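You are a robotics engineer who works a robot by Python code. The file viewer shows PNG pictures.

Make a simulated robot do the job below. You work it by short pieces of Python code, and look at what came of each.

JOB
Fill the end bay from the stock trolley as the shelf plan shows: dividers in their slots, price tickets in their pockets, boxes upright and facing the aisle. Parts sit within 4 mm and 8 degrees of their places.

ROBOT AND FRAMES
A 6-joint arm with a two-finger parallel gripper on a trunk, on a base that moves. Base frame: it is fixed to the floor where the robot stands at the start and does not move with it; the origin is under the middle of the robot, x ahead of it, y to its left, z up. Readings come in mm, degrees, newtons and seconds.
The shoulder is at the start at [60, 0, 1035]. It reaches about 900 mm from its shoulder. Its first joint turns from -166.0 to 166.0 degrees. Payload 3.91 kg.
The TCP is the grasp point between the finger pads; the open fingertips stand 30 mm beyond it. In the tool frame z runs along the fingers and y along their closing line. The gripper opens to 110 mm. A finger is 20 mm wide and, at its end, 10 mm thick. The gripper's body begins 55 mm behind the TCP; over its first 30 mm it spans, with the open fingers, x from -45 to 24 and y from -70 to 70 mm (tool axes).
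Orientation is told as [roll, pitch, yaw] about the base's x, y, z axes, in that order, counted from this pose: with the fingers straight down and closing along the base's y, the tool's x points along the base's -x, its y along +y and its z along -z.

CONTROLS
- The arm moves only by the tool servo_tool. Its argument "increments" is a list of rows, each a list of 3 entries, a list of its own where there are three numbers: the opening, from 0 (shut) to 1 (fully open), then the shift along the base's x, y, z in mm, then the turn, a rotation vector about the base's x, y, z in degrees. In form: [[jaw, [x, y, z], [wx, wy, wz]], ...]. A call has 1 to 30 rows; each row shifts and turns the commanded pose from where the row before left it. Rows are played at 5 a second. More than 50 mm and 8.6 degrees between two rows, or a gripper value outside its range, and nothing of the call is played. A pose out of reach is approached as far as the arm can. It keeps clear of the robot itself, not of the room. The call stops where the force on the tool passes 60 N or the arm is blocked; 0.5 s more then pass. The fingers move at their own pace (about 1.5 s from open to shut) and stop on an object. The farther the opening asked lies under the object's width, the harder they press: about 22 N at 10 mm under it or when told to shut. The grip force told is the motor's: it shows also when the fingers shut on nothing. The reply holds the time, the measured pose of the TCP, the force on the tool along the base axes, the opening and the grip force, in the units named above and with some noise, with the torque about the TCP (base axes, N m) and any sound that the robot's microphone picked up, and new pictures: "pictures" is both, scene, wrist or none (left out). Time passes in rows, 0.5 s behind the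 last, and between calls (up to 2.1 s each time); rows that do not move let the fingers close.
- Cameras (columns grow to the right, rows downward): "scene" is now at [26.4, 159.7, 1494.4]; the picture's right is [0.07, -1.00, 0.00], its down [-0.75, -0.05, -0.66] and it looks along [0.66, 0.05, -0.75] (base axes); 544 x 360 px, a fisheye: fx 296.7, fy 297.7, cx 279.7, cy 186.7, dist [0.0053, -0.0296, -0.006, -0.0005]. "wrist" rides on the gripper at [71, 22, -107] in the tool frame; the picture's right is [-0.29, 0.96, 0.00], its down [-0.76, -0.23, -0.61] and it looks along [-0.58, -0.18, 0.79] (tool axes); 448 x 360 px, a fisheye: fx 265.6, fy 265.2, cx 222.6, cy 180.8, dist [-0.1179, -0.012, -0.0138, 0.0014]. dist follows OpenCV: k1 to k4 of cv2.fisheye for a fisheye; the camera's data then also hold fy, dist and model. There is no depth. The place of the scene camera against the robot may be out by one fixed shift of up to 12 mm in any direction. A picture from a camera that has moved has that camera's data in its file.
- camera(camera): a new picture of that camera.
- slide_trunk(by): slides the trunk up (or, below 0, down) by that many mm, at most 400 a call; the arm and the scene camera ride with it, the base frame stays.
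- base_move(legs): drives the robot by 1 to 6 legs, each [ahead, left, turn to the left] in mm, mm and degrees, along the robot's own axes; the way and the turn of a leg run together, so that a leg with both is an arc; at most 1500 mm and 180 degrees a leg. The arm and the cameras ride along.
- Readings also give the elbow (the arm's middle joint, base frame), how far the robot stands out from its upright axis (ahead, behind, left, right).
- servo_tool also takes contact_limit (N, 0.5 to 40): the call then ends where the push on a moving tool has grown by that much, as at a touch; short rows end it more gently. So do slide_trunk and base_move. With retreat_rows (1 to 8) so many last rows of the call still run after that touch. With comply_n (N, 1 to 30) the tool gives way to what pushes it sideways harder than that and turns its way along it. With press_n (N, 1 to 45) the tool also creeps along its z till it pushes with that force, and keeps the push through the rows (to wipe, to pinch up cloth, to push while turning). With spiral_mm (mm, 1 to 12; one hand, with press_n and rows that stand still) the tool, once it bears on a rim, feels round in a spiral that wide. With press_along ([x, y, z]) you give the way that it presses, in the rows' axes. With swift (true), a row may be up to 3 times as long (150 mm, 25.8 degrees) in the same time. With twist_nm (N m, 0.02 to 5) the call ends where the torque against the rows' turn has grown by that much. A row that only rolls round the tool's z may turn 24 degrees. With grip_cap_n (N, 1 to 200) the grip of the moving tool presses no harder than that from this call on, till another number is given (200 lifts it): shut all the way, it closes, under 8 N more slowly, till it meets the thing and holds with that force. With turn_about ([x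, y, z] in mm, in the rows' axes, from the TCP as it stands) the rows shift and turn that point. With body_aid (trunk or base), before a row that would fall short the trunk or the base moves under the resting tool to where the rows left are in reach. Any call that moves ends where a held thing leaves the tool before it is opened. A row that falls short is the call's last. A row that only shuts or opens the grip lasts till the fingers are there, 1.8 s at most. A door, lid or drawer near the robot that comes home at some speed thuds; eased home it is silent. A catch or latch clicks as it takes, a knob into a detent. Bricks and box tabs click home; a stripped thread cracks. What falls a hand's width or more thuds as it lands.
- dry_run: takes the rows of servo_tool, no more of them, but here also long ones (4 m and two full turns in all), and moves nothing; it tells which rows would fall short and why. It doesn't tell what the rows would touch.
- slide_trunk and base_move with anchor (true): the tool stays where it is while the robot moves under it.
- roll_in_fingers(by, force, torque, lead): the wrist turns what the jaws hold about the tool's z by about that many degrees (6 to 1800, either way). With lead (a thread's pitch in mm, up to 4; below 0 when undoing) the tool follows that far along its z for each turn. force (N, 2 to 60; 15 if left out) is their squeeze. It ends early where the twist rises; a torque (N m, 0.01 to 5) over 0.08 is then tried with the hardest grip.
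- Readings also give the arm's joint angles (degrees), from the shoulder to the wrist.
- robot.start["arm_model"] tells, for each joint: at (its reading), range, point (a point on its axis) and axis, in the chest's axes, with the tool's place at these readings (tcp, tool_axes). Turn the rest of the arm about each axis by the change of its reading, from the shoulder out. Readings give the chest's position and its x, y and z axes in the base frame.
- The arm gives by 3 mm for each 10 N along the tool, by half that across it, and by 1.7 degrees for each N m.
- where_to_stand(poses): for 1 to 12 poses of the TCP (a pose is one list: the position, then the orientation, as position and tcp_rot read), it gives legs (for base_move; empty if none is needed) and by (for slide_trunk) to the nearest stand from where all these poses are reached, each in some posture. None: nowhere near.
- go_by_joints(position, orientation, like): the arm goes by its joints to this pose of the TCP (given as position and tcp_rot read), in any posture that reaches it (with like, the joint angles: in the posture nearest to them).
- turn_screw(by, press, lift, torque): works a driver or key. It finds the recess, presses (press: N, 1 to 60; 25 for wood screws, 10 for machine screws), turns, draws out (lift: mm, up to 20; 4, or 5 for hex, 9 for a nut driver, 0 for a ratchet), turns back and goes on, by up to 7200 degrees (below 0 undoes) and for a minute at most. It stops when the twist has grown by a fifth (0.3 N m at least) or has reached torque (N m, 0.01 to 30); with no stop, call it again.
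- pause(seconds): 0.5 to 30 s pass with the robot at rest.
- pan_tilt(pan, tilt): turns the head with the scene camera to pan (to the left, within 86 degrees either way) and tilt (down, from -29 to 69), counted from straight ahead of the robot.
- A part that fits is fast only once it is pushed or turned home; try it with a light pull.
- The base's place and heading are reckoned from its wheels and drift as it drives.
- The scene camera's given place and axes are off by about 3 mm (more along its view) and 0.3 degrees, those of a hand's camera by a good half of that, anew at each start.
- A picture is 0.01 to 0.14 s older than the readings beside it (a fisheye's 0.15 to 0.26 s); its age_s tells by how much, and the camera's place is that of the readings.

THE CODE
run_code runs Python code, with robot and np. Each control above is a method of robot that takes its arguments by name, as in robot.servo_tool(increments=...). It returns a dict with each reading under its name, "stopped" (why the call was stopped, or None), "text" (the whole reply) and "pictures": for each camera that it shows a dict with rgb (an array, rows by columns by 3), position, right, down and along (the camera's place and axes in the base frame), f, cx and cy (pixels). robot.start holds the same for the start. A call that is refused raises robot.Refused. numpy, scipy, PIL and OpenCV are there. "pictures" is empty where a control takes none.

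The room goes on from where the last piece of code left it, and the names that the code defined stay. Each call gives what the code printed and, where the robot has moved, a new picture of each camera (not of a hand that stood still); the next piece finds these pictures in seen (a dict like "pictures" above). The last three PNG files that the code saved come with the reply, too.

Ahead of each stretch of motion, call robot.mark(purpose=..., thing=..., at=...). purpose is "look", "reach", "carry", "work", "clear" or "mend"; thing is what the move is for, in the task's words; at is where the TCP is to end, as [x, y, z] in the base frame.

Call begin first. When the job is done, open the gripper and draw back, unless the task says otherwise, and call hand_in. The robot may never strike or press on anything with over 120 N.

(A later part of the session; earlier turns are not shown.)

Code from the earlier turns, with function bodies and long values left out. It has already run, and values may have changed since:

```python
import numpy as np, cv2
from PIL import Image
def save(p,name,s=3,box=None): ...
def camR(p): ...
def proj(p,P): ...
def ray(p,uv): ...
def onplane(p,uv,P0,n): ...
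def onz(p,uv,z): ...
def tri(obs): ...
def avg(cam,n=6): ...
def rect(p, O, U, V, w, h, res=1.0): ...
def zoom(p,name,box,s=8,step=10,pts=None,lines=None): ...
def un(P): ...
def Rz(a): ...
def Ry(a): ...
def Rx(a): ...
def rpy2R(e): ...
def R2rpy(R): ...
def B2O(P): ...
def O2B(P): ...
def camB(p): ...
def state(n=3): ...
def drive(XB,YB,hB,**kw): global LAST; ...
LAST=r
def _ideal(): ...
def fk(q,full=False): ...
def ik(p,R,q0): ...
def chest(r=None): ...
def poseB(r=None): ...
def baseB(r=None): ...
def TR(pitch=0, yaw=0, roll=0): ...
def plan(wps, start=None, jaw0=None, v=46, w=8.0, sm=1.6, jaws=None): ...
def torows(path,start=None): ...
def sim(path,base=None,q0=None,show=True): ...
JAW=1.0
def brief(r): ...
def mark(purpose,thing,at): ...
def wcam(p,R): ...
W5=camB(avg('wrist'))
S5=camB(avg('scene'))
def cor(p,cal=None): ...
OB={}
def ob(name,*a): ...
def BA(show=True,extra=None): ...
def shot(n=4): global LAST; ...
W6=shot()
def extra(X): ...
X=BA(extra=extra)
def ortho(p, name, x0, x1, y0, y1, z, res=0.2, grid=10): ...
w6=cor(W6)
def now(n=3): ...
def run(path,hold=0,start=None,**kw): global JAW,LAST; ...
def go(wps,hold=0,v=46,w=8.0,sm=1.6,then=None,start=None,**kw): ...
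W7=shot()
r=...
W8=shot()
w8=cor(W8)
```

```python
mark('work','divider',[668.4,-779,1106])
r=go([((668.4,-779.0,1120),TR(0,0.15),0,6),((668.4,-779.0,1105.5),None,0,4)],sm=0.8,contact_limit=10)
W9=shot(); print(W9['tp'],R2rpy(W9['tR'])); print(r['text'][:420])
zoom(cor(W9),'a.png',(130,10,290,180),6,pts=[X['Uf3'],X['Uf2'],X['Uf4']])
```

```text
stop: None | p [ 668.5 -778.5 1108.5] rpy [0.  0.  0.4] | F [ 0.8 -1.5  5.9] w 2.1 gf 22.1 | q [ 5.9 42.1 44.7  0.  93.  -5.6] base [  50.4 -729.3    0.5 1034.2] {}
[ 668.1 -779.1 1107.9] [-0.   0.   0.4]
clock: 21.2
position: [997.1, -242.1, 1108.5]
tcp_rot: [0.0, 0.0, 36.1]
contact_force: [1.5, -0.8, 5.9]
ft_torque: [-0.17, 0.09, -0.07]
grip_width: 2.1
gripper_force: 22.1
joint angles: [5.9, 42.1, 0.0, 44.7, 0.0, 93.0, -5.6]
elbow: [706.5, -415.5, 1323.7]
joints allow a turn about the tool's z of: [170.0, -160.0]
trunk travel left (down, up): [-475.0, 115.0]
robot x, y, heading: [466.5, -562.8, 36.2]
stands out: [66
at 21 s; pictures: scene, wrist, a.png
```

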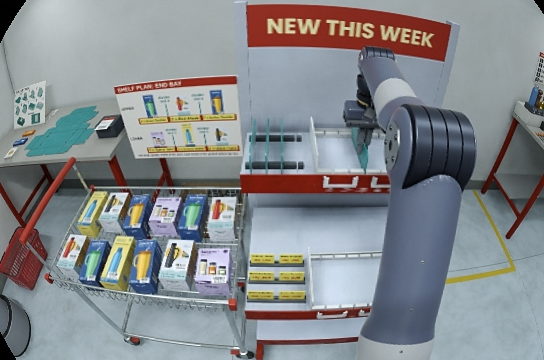

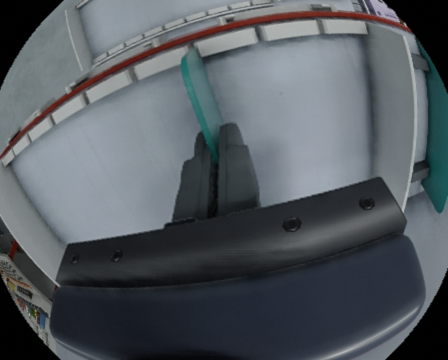

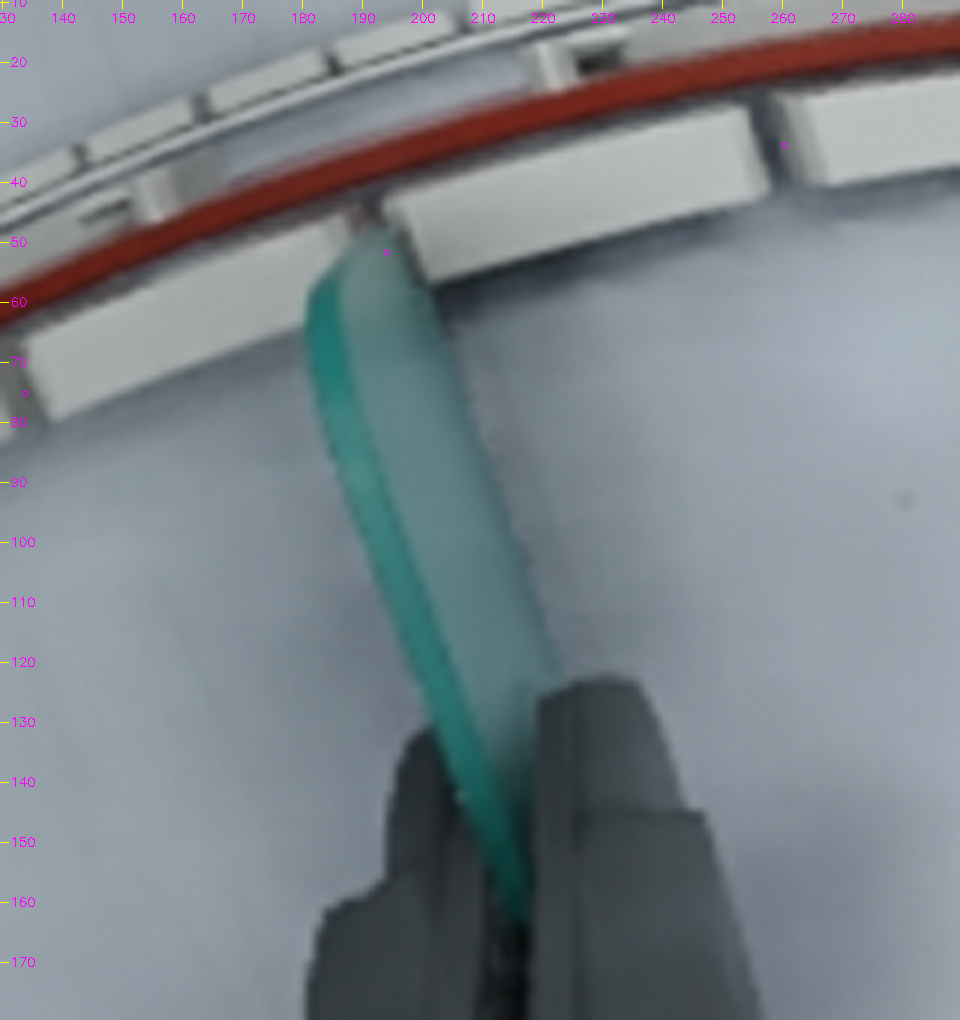

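```python
LAST=robot.servo_tool(increments=[[0,[0,0,-1.5],[0,0,0]],[0,[0,0,-1.5],[0,0,0]]]); brief(LAST); print(LAST['text'][:200])
p,R=now(); print(p,R2rpy(R))
```

```text
stop: None | p [ 668.2 -778.5 1108.4] rpy [0.  0.  0.4] | F [ 4.6 -1.8 11.6] w 2.1 gf 22.1 | q [ 5.9 42.1 44.8  0.  92.9 -5.6] base [  50.4 -729.3    0.5 1034.2] {}
clock: 21.7
position: [996.9, -242.3, 1108.4]
tcp_rot: [0.0, 0.0, 36.1]
contact_force: [4.8, 1.2, 11.6]
ft_torque: [-0.14, 0.12, -0.08]
grip_width: 2.1
gripper_force: 22.1
joint angles: [5.9, 42.1, 0.
[ 667.9 -779.  1107.8] [-0.1  0.   0.4]
at 22 s; pictures: scene, wrist
```

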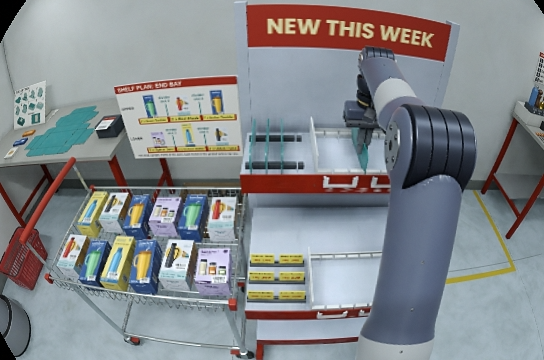

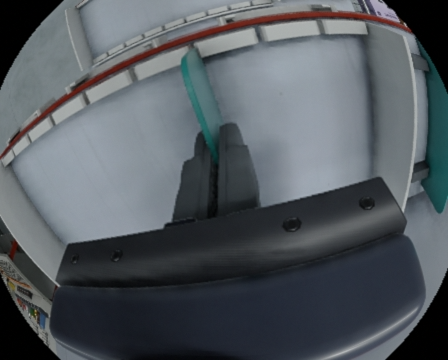

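```python
def release(jaw,lift,thing,cmd):
    # cmd: commanded pose while pressing
    pass
st=(np.array([668.4,-779.0,1102.5]),TR(0,0.15))
mark('clear','divider',[668,-779,1150])
pa=[(np.array([668.4,-779,1107.]),st[1],0.2)]+plan([((668.4,-779,1152),None,0.2,30)],start=(np.array([668.4,-779,1107.]),st[1]),jaw0=0.2,sm=0.8)
r=run(pa,start=st)
W10=shot()
mark('reach','divider',[668,-579.5,1108])
r=go([((668,-760,1162),TR(0),0.2),((668,-579.5,1160),None,0.2),((668,-579.5,1140),None,0.2,25),((668,-579.5,1107.5),None,0.2,22)],then=0.0,hold=1)
W11=shot(); print(W10['tp'],W11['tp'],R2rpy(W11['tR']))
save(W10,'a.png',3)
```

```text
stop: None | p [ 667.6 -778.  1152.4] rpy [0.  0.  0.4] | F [-0.1 -0.1 -0.5] w 22.2 gf 0.1 | q [  5.7  42.3  37.    0.  100.5  -5.5] base [  50.3 -729.2    0.5 1034. ] {}
stop: None | p [ 668.4 -578.4 1107.3] rpy [-0.   0.2 -0.2] | F [ 0.4  0.4 -0.3] w 2.4 gf 22.2 | q [-14.3  45.7  38.9  -0.1  95.5  15. ] base [  50.4 -729.3    0.5 1034. ] {}
[ 667.7 -777.6 1151.6] [ 667.5 -580.1 1106.9] [-0.1  0.2 -0. ]
at 26 s; pictures: scene, wrist, a.png
```

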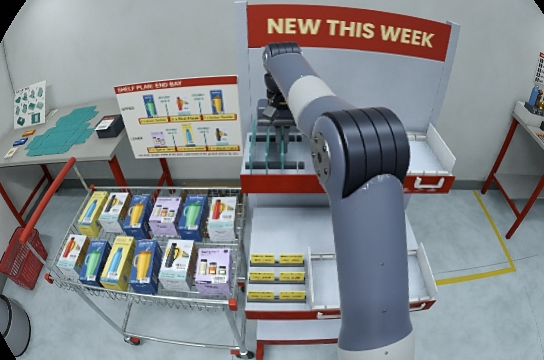

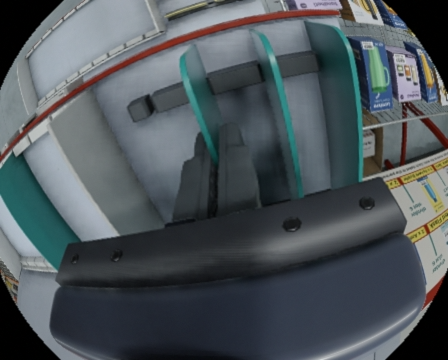

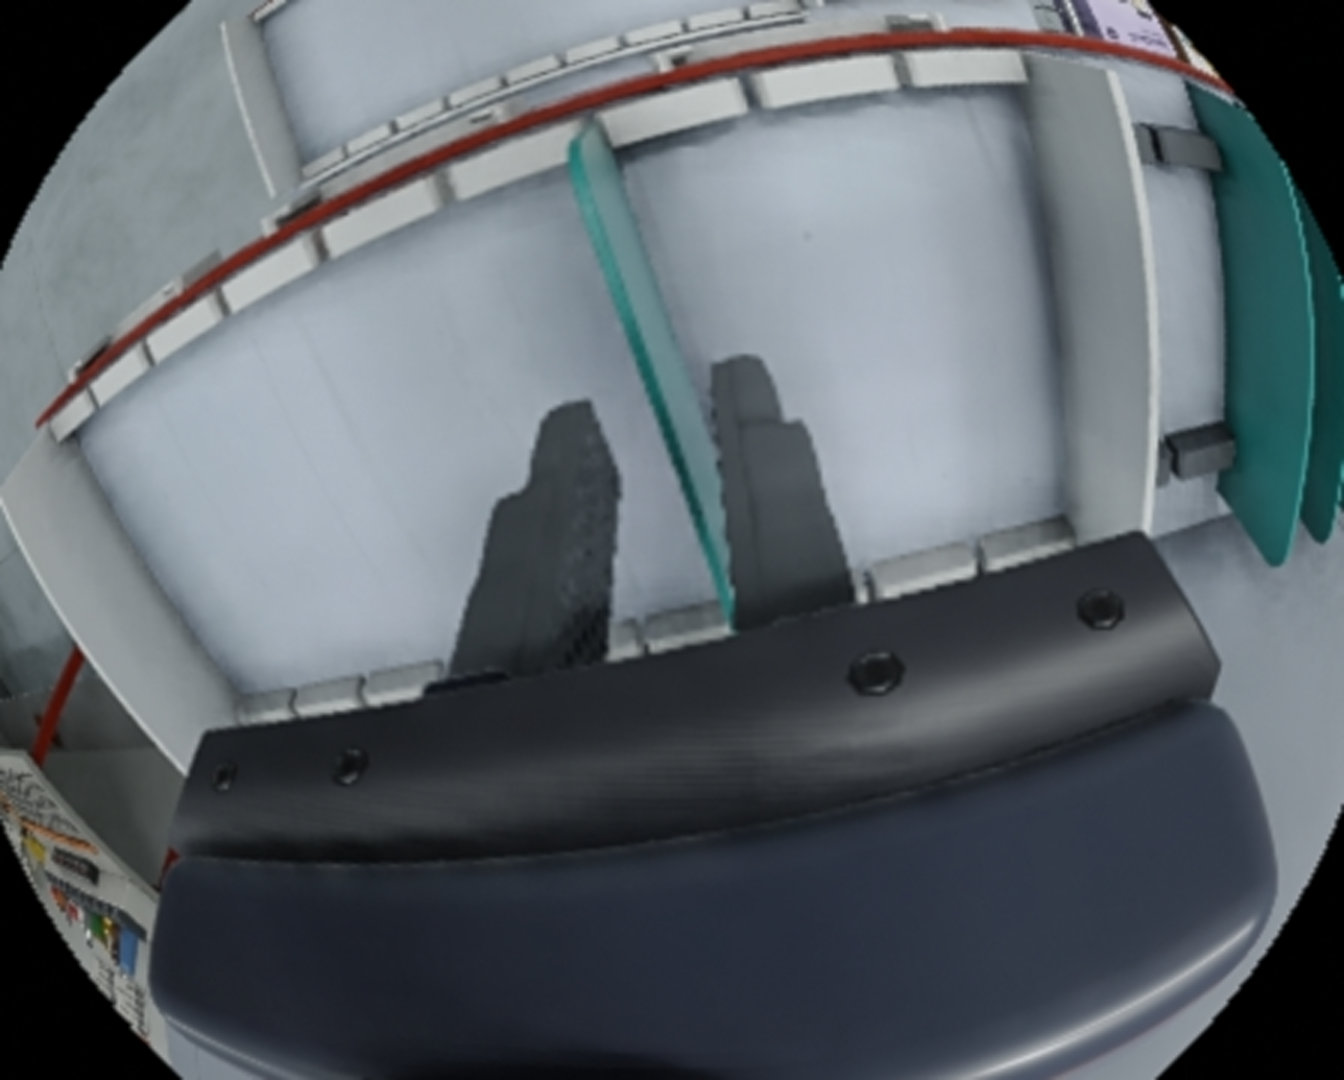

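```python
mark('carry','divider',[668.8,-899,1107.5])
r=go([((667.5,-580,1135),None,0,25),((668,-584,1184),None),((668.8,-895,1184),TR(0,0.25)),((668.8,-899,1150),None),((668.8,-899,1126),None,0,20)])
W12=shot(); print(W12['tp'],R2rpy(W12['tR']))
w=cor(W12); zb=W12['tp'][2]-59
Image.fromarray(np.hstack([ortho(w,None,595,680,-870,-930,1059,0.1),ortho(w,None,595,680,-870,-930,zb,0.1)])).save('b.png')
w10=cor(W10)
Image.fromarray(np.vstack([ortho(w10,None,760,800,-660,-960,1059),ortho(w10,None,590,630,-660,-960,1059),rect(w10,[600,-581,1125],[1,0,0],[0,0,-1],300,90,0.2)])).save('a.png')
```

```text
stop: None | p [ 670.  -900.2 1128.3] rpy [0.1 0.1 0.3] | F [-0.8 -0.1 -1. ] w 2.4 gf 21.7 | q [ 17.7  47.6  32.    0.1 100.5 -17.5] base [  50.4 -729.3    0.5 1034. ] {}
[ 670.5 -899.5 1127.8] [0.1 0.2 0.4]
at 29 s; pictures: scene, wrist, b.png, a.png
```

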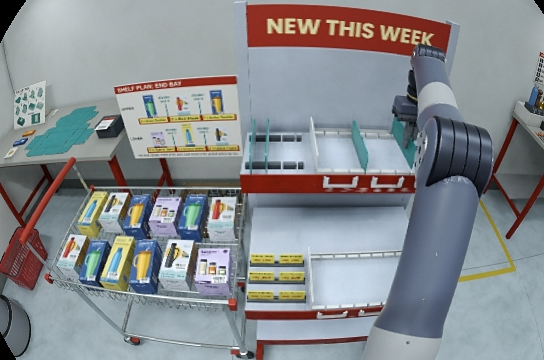

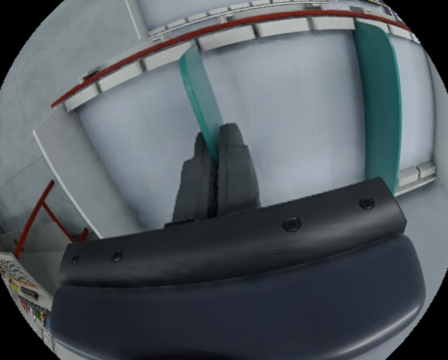

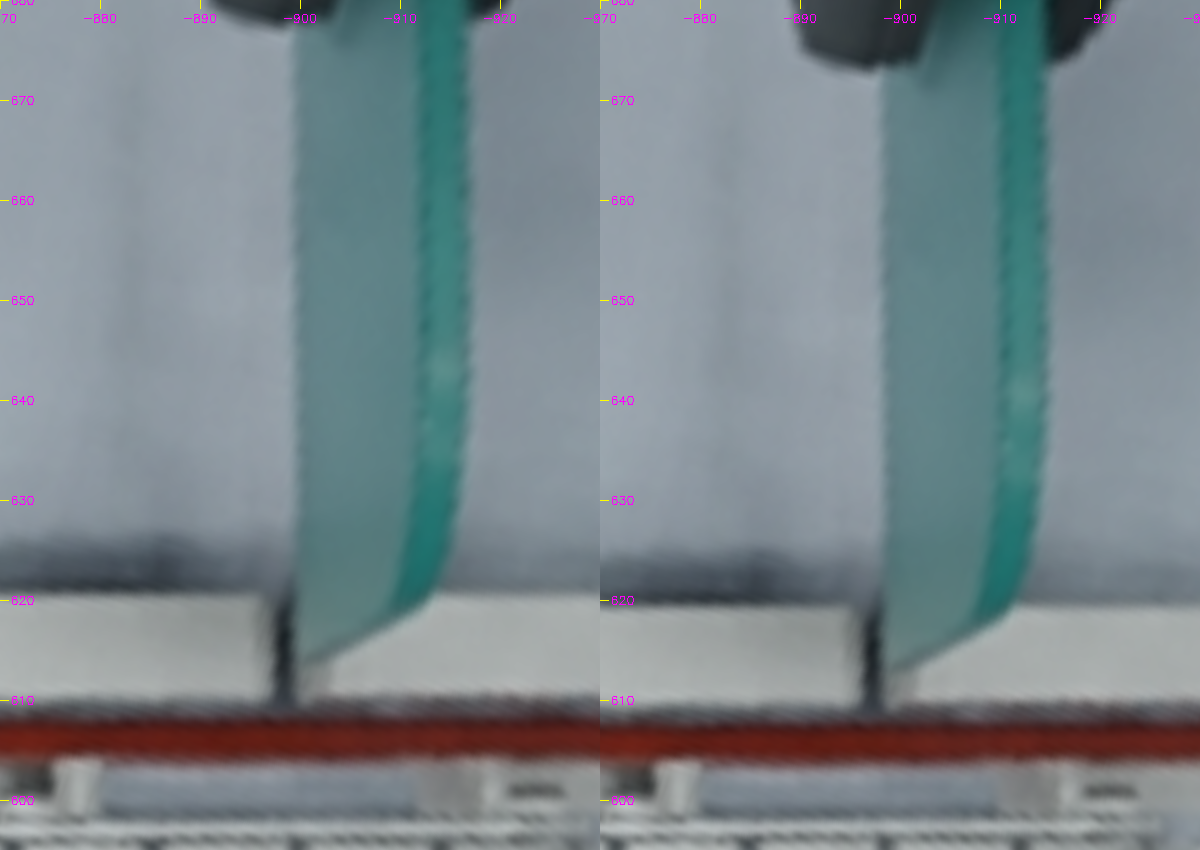

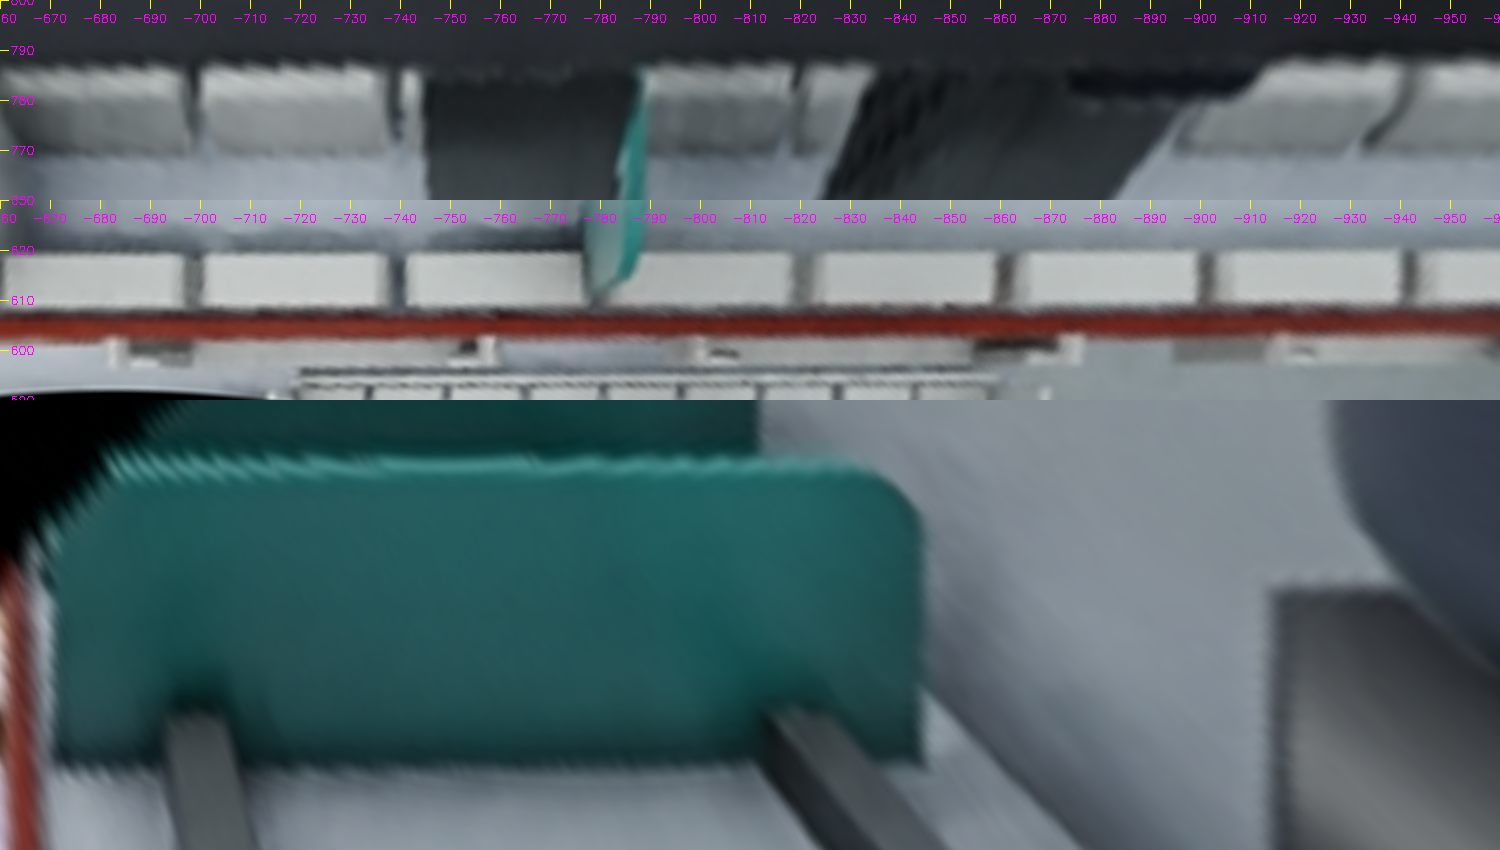

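```python
mark('work','divider',[668.8,-899.2,1107])
r=go([((668.8,-899.2,1121),TR(0,0.3),0,6),((668.8,-899.2,1103),None,0,4)],sm=0.8,contact_limit=14)
W13=shot(); print(W13['tp'],R2rpy(W13['tR'])); print(r['text'][:150])
zoom(cor(W13),'a.png',(130,10,290,180),5)
```

```text
stop: None | p [ 668.3 -898.5 1106.6] rpy [-0.2  0.1  0.3] | F [ 1.9 -0.5 10.6] w 2.4 gf 22.2 | q [ 17.6  46.8  36.9  -0.1  96.1 -17.3] base [  50.4 -729.3    0.5 1034.1] {}
[ 667.2 -898.4 1107. ] [-0.2  0.1  0.3]
clock: 30.4
position: [1067.0, -339.7, 1106.6]
tcp_rot: [-0.2, 0.1, 36.0]
contact_force: [1.8, 0.7, 10.6]
ft_torque: [-0.21, 0.26, -0.03]
grip_width:
at 30 s; pictures: scene, wrist, a.png
```

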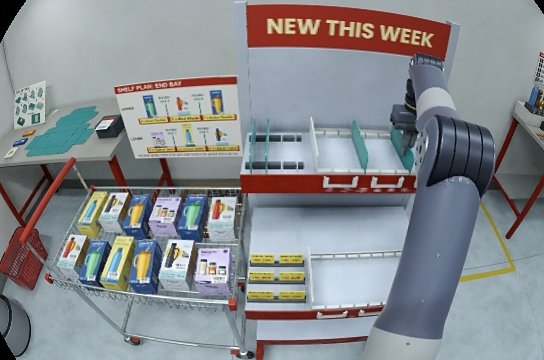

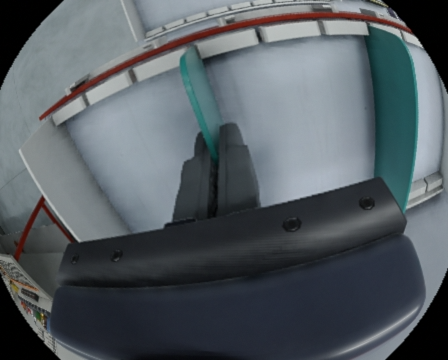

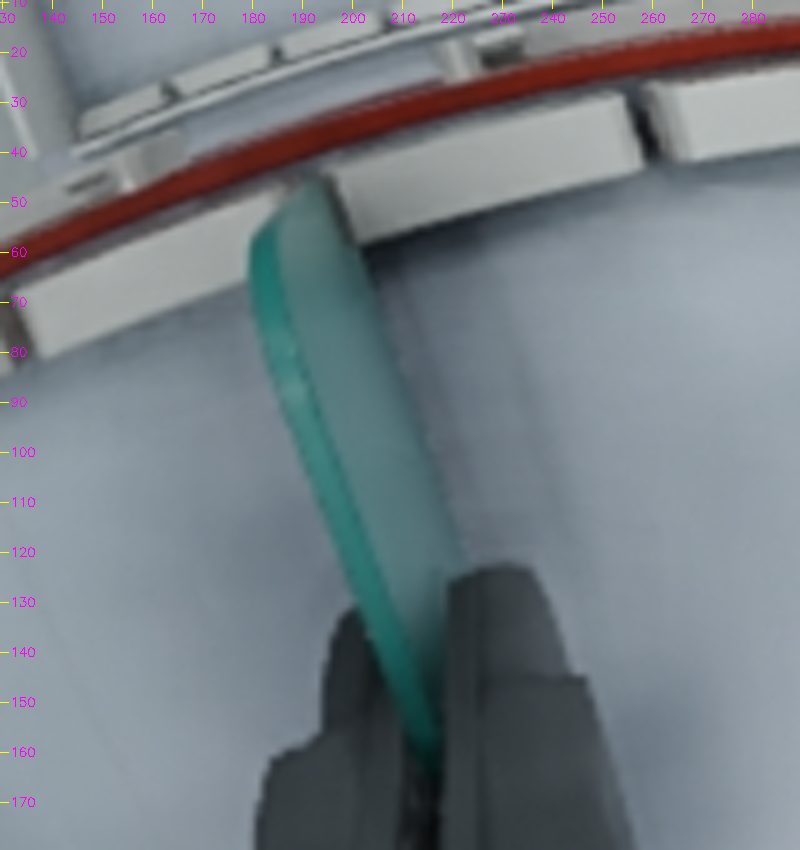

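```python
def letgo(cmd,R,dz,jaw,lift,v=30):
    p=np.array(cmd,float); p1=p+[0,0,dz]
    pa=[(p1,R,jaw)]+plan([(p1+[0,0,lift],None,jaw,v)],start=(p1,R),jaw0=jaw,sm=0.8)
    return run(pa,start=(p,R))
mark('clear','divider',[668,-899,1152])
letgo([668.8,-899.2,1103],TR(0,0.3),4,0.2,45)
W14=shot()
mark('reach','divider',[668,-543,1107.5])
r=go([((668,-880,1160),TR(0),0.2),((668,-543,1160),None,0.2),((668,-543,1140),None,0.2,25),((668,-543,1107.5),None,0.2,22)],then=0.0,hold=1)
W15=shot(); print(W14['tp'],W15['tp'],R2rpy(W15['tR']))
# tickets, from the pictures so far
s5=cor(S5); w5=cor(W5)
for a,b in [((302.5,253.2),(261.3,47.5)),((278.2,253.2),(291.5,41.7)),((273.3,253.2),(298,41.5)),((250,253.2),(325.5,38)),((303,270.7),(254,23.7)),((249,270.9),(319.5,16)),((302,262.8),(257.5,41)),((303.3,266),(254.5,38.5))]:
    print(tri([(s5,a),(w5,b)]))
pa=plan([((668,-543,1135),None,0,25),((640,-543,1140),None),((450,-570,1135),TR(5)),((400,-640,930),TR(12))],start=(W15['tp'],W15['tR'])); o=sim(pa[::2])
```

```text
stop: None | p [ 667.4 -898.8 1152. ] rpy [-0.2 -0.5  0.2] | F [-0.1 -0.4  0.3] w 22.2 gf 0.1 | q [ 17.7  47.2  28.8   0.  103.5 -17.4] base [  50.3 -729.2    0.5 1033.8] {}
stop: None | p [ 668.3 -542.7 1109.3] rpy [0.  0.2 0.2] | F [-0.3 -0.   0.3] w 2.5 gf 22.2 | q [-17.7  48.2  34.3   0.1  97.7  18.2] base [  50.4 -729.3    0.5 1035. ] {}
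[ 666.7 -899.2 1150.3] [ 668.7 -543.3 1108.2] [-0.   0.3  0.1]
(array([ 564.3, -641.9,  792.5]), [array([-0.,  0.]), array([-0. ,  0.1])])
(array([ 562.2, -572.5,  794.6]), [array([0.2, 0.2]), array([0.3, 0.2])])
(array([ 563.8, -557.7,  792.8]), [array([-0.1, -0. ]), array([-0.1,  0. ])])
(array([ 559.3, -490.8,  798.4]), [array([-0.2, -0.2]), array([-0.3, -0.1])])
(array([ 504.4, -641.6,  792.8]), [array([0.3, 0.2]), array([0.4, 0.1])])
(array([ 501. , -492. ,  796.1]), [array([-0.2, -0.1]), array([-0.2, -0.1])])
(array([ 558.5, -642.1,  751. ]), [array([-0.2, -0.1]), array([-0.3, -0. ])])
(array([ 553.1, -646.3,  741.6]), [array([-0.2, -0.1]), array([-0.3, -0. ])])
[ 668. -543. 1116.] [-17.9  48.6  32.6   0.   99.1  18.3]  
[ 624. -546. 1139.] [-19.2  39.4  44.1  -0.1  96.3  19.6]  
[ 538. -557. 1137.] [-21.8  23.5  68.   -1.   86.2  22.3]  
[ 459. -571. 1127.] [-25.1  10.4  86.1  -2.2  79.1  25.9]  
[ 431. -597. 1057.] [-23.8   7.1 102.4  -3.6  63.5  25.7]  
[ 411. -624.  976.] [-21.2   9.4 116.5  -5.5  44.5  25.3]  
[ 400. -640.  930.] [-19.4  13.4 123.5  -7.7  32.1  26. ]
at 35 s; pictures: scene, wrist
```

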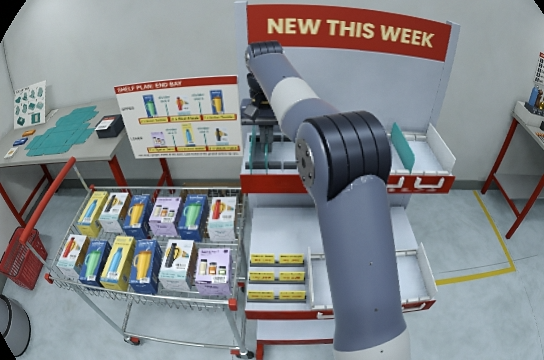

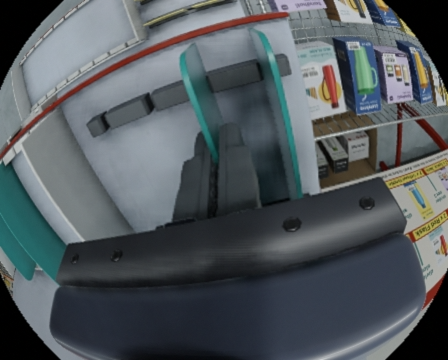

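```python
mark('carry','divider',[469.5,-899.6,797])
wps=[((668.7,-543.3,1132),None,0,25),((645,-544,1140),None),((440,-590,1135),TR(3)),((400,-655,910),TR(15))]
r=go(wps)
W16=shot(6); print(W16['tp'],R2rpy(W16['tR'])); w=cor(W16)
Image.fromarray(np.vstack([rect(w,[x,-480,802],[0,-1,0],[0,0,-1],175,66,0.14) for x in (562,502,442)])).save('a.png')
save(W16,'b.png',3)
```

```text
stop: None | p [ 399.7 -653.1  909. ] rpy [  0.2 -14.9  -0.2] | F [ 0.6 -0.2 -1. ] w 2.5 gf 21.8 | q [-16.5  15.5 127.3 -10.8  23.1  26.8] base [  50.4 -729.3    0.5 1035.1] {}
[ 400.5 -653.7  909.4] [  0.2 -14.9  -0.3]
at 39 s; pictures: scene, wrist, a.png, b.png
```

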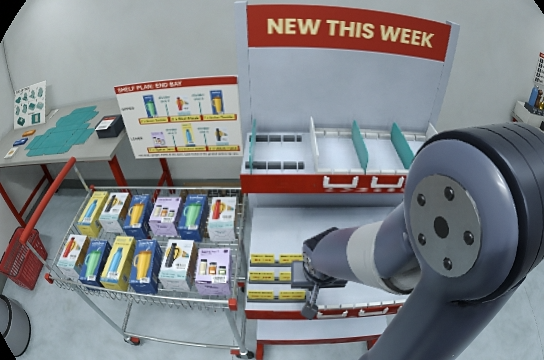

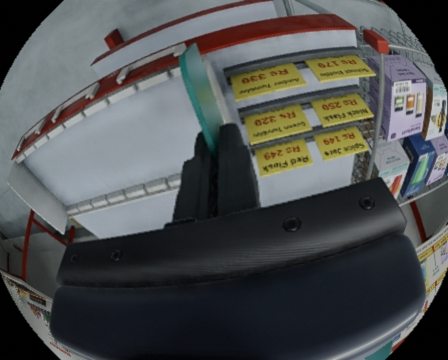

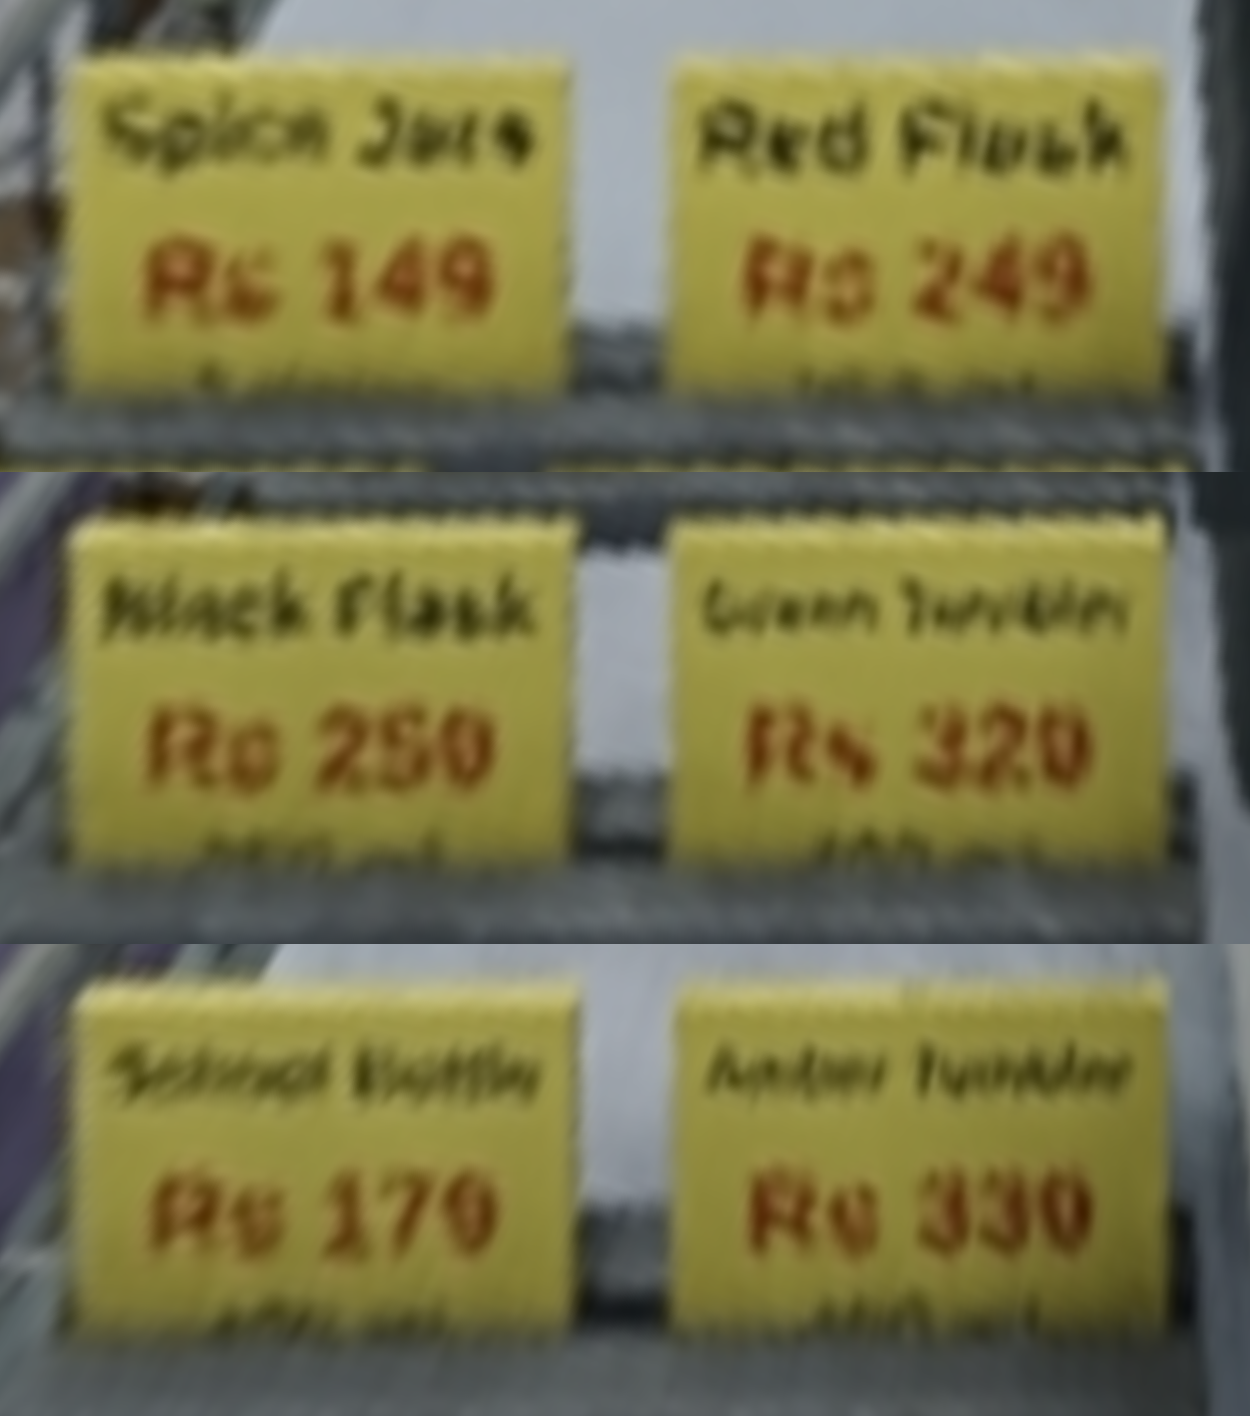

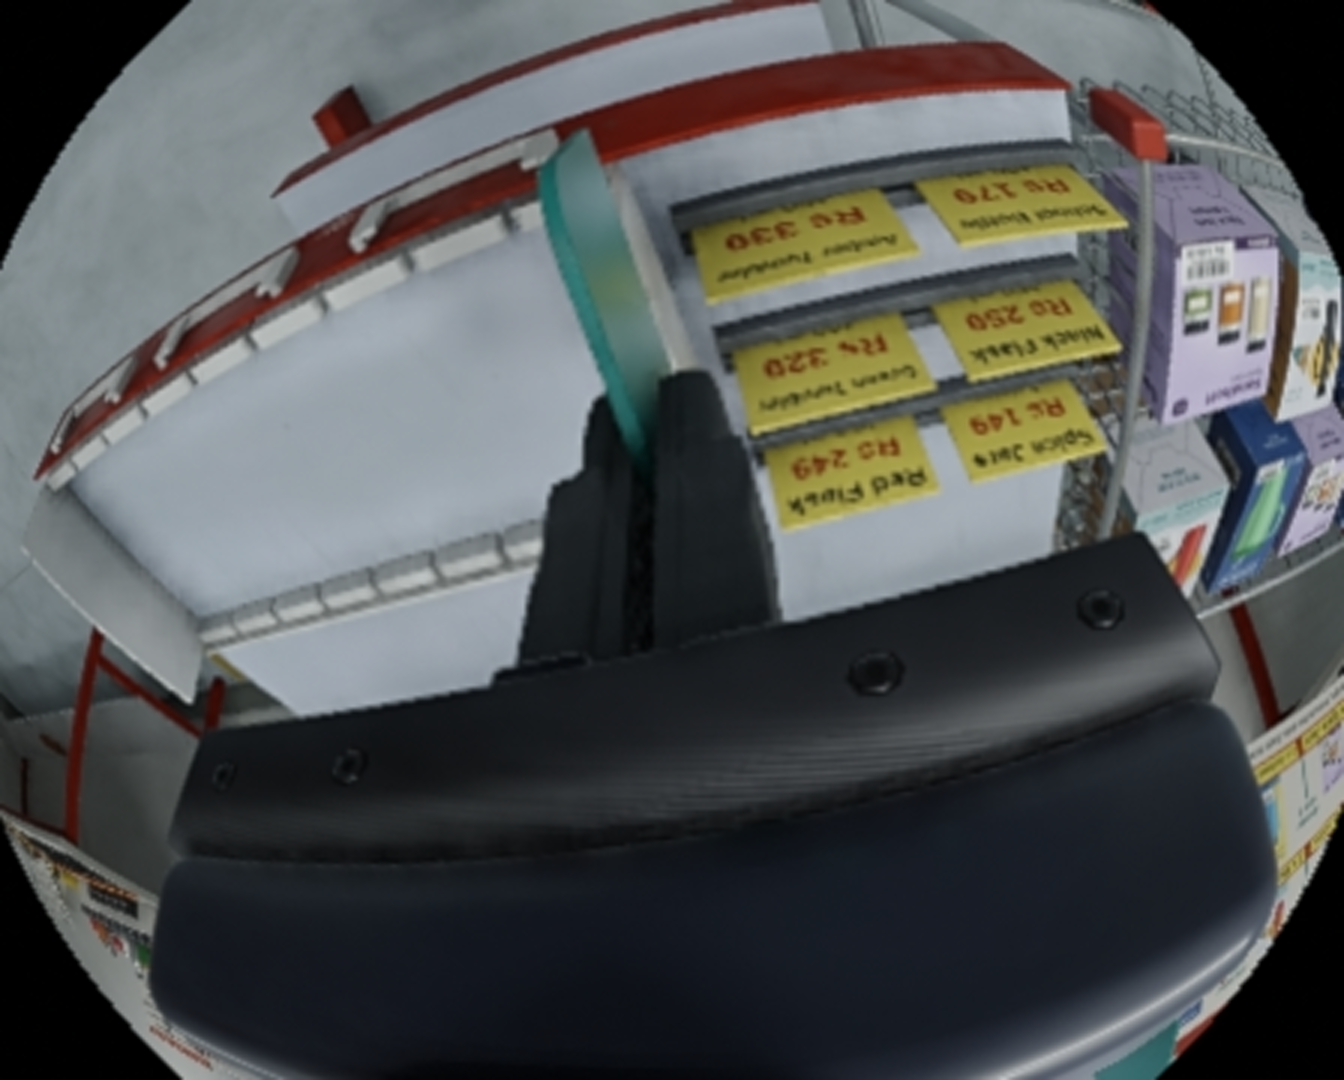

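```python
wps=[((455,-800,885),TR(4)),((469,-899.6,850),TR(0,0.3)),((469.2,-899.6,818),None,0,20)]
r=go(wps)
W17=shot(); print(W17['tp'],R2rpy(W17['tR']))
w=cor(W17); zb=W17['tp'][2]-58
Image.fromarray(np.hstack([ortho(w,None,395,480,-870,-930,751,0.1),ortho(w,None,395,480,-870,-930,zb,0.1)])).save('b.png')
Image.fromarray(np.vstack([ortho(w,None,390,430,-740,-1030,751),ortho(cor(W16),None,390,430,-740,-1030,751),ortho(cor(W16),None,560,600,-740,-1030,751)])).save('a.png')
```

```text
stop: None | p [ 469.4 -899.9  816.8] rpy [ 0.1 -0.4  0.2] | F [ 0.6  0.8 -0.2] w 2.5 gf 21.8 | q [ 26.4  44.  101.7   0.5  33.8 -26.4] base [  50.4 -729.3    0.5 1034.8] {}
[ 469.7 -899.3  817.9] [ 0.1 -0.4  0.3]
at 42 s; pictures: scene, wrist, b.png, a.png
```

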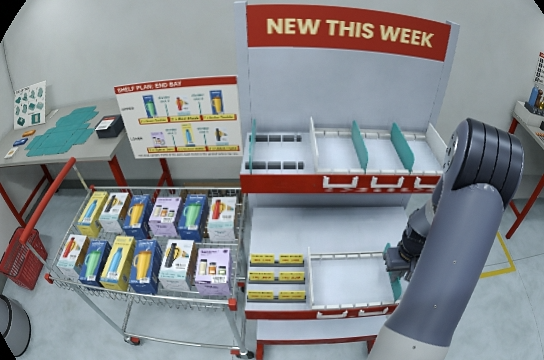

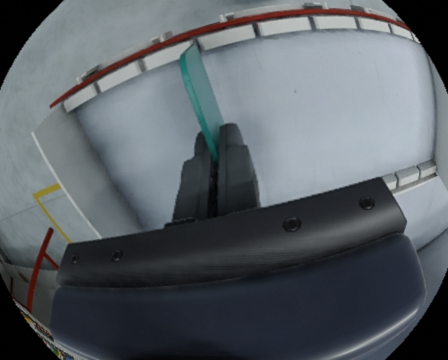

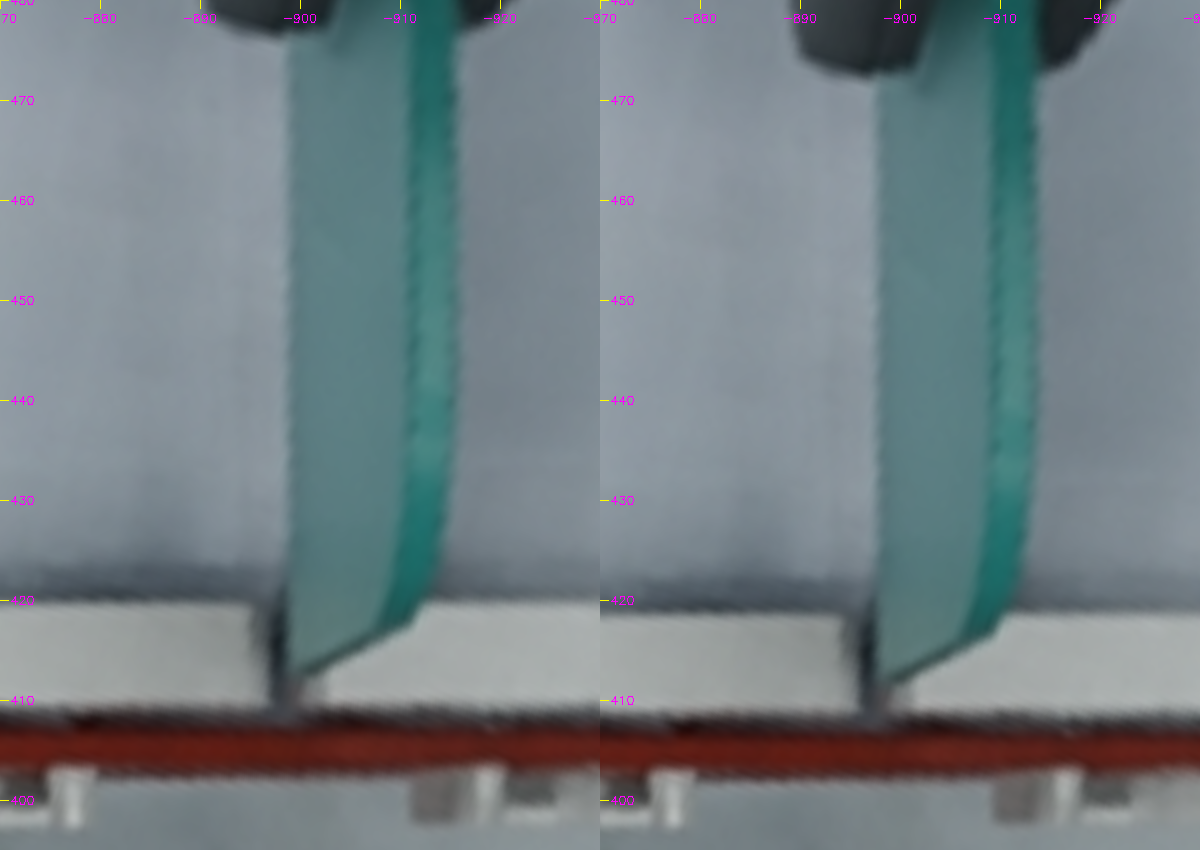

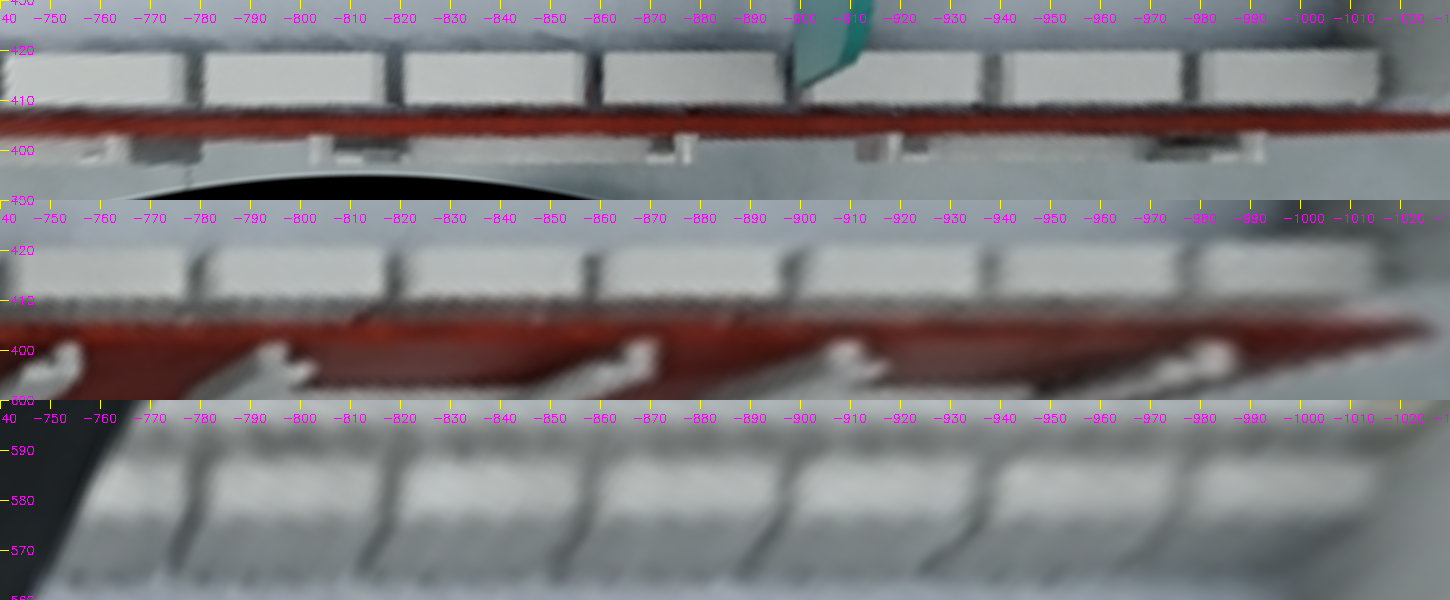

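```python
mark('work','divider',[469,-898.9,797.5])
r=go([((469,-898.9,811),TR(-0.2,0.3),0,6),((469,-898.9,794),None,0,4)],sm=0.8,contact_limit=14)
W18=shot(); print(W18['tp'],R2rpy(W18['tR'])); print(r['text'][:150])
zoom(cor(W18),'a.png',(130,10,290,180),4)
```

```text
stop: stopped in row 7: the force on the tool changed by as much as was asked; the commanded pose now lies on the row's line, as far along as the tool got | p [ 467.2 -899.   798.9] rpy [0.  0.1 0.3] | F [-1.2  0.   2.4] w 2.5 gf 22.0 | q [ 26.2  46.9 101.3   0.   31.9 -25.9] base [  50.4 -729.3    0.5 1034.7] {}
[ 468.9 -900.2  799.4] [-0.   0.1  0.2]
clock: 43.9
position: [904.0, -457.5, 798.9]
tcp_rot: [0.0, 0.1, 36.0]
contact_force: [-1.0, -0.7, 2.4]
ft_torque: [-0.04, 0.01, -0.02]
grip_width: 2.
at 44 s; pictures: scene, wrist, a.png
```

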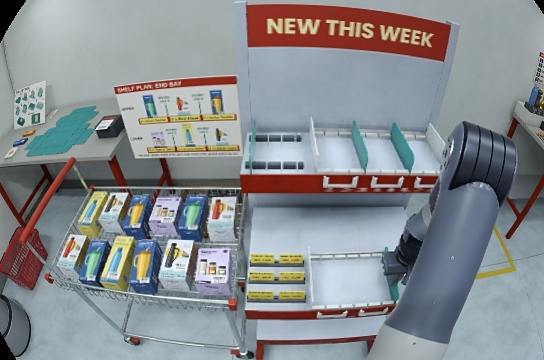

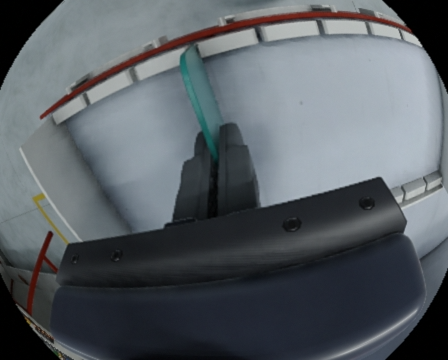

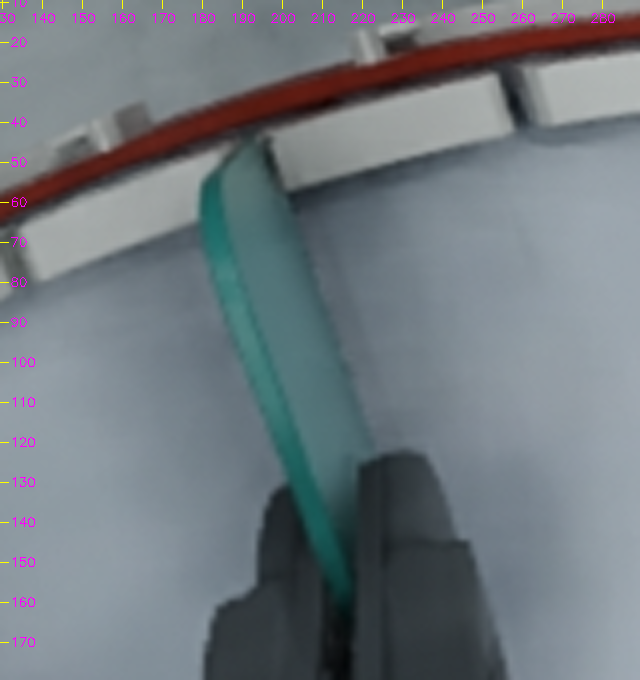

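```python
mark('clear','divider',[469,-899,845])
letgo([468.9,-899.6,799],TR(-0.1,0.25),0.3,0.2,46)
W19=shot()
mark('reach','divider',[668,-506.5,1107.5])
wps=[((465,-880,880),TR(0),0.2),((470,-660,1140),None,0.2),((560,-560,1165),None,0.2),((668,-506.5,1162),None,0.2),((668,-506.5,1140),None,0.2,25),((668,-506.5,1107.5),None,0.2,22)]
pa=plan(wps,start=now()); print(len(pa)); print(robot.dry_run(increments=torows(pa,now()))['text'])
r=go(wps,then=0.0,hold=1)
W20=shot(); print(W20['tp'],R2rpy(W20['tR']))
save(W19,'a.png',2)
```

```text
stop: None | p [ 467.7 -899.6  844.4] rpy [0.  0.1 0.3] | F [-0.2 -0.5 -0.5] w 22.3 gf 0.1 | q [ 26.2  40.2 101.5  -0.1  38.4 -25.9] base [  50.4 -729.3    0.5 1034.8] {}
18
every row is in reach
stop: None | p [ 667.8 -504.8 1107.9] rpy [-0.1  0.3  0.2] | F [ 0.6 -2.1 -0.1] w 2.0 gf 22.1 | q [-21.2  51.2  29.2  -0.1  99.8  21.5] base [  50.4 -729.3    0.5 1035.1] {}
[ 669.3 -504.4 1107.6] [-0.3  0.4  0.2]
at 51 s; pictures: scene, wrist, a.png
```

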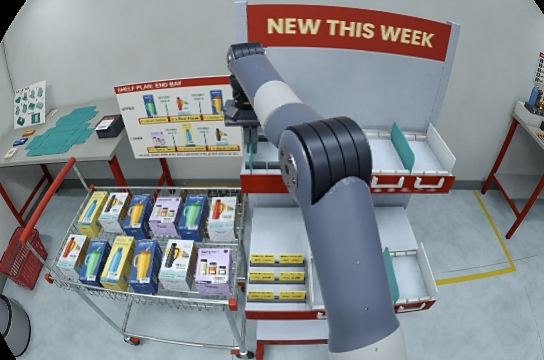

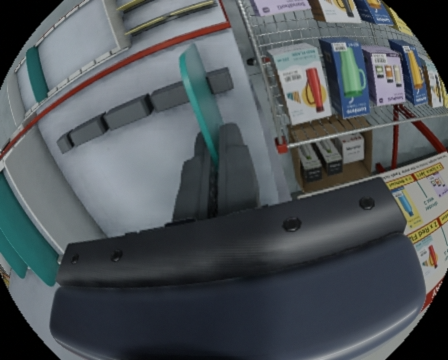

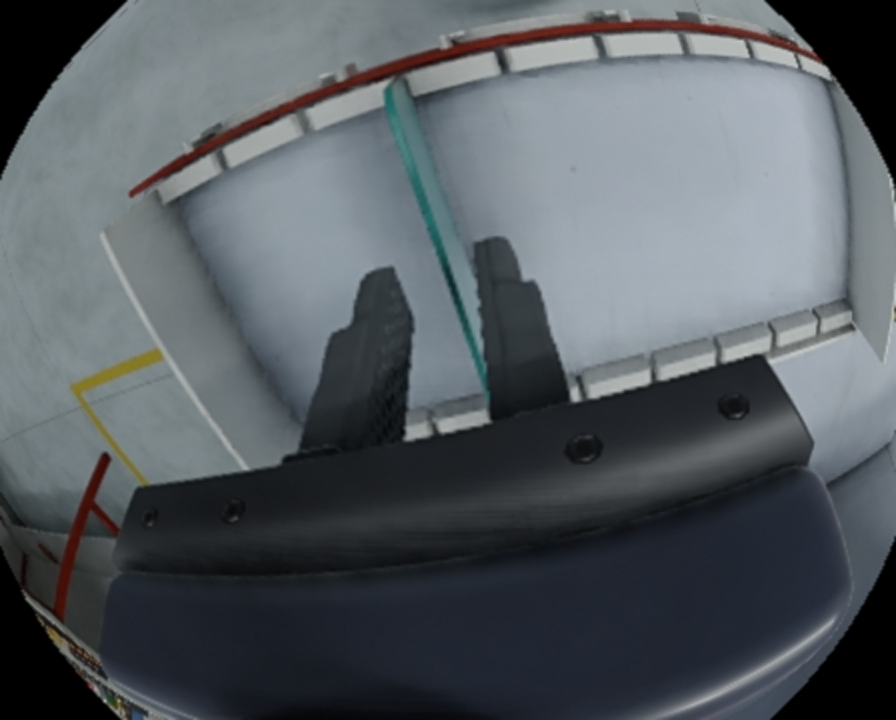

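```python
mark('carry','divider',[469.5,-779,798.5])
wps=[((669.3,-506,1132),None,0,25),((645,-508,1140),None),((450,-600,1130),TR(0)),((445,-740,930),TR(0)),((469.5,-779,850),TR(-0.3,0.3)),((469.5,-779,818),None,0,20)]
r=go(wps)
W21=shot(); print(W21['tp'],R2rpy(W21['tR']))
w=cor(W21); zb=W21['tp'][2]-58
Image.fromarray(np.hstack([ortho(w,None,395,480,-750,-810,751,0.1),ortho(w,None,395,480,-750,-810,zb,0.1)])).save('b.png')
```

```text
stop: None | p [ 467.9 -781.1  819.1] rpy [ 0.3 -0.1  0.3] | F [-0.  -1.2 -0.8] w 2.0 gf 22.3 | q [  9.2  41.2 108.3   0.6  30.5  -9.4] base [  50.4 -729.3    0.5 1034.2] {}
[ 467.8 -780.3  818.7] [0.3 0.1 0.3]
at 55 s; pictures: scene, wrist, b.png
```

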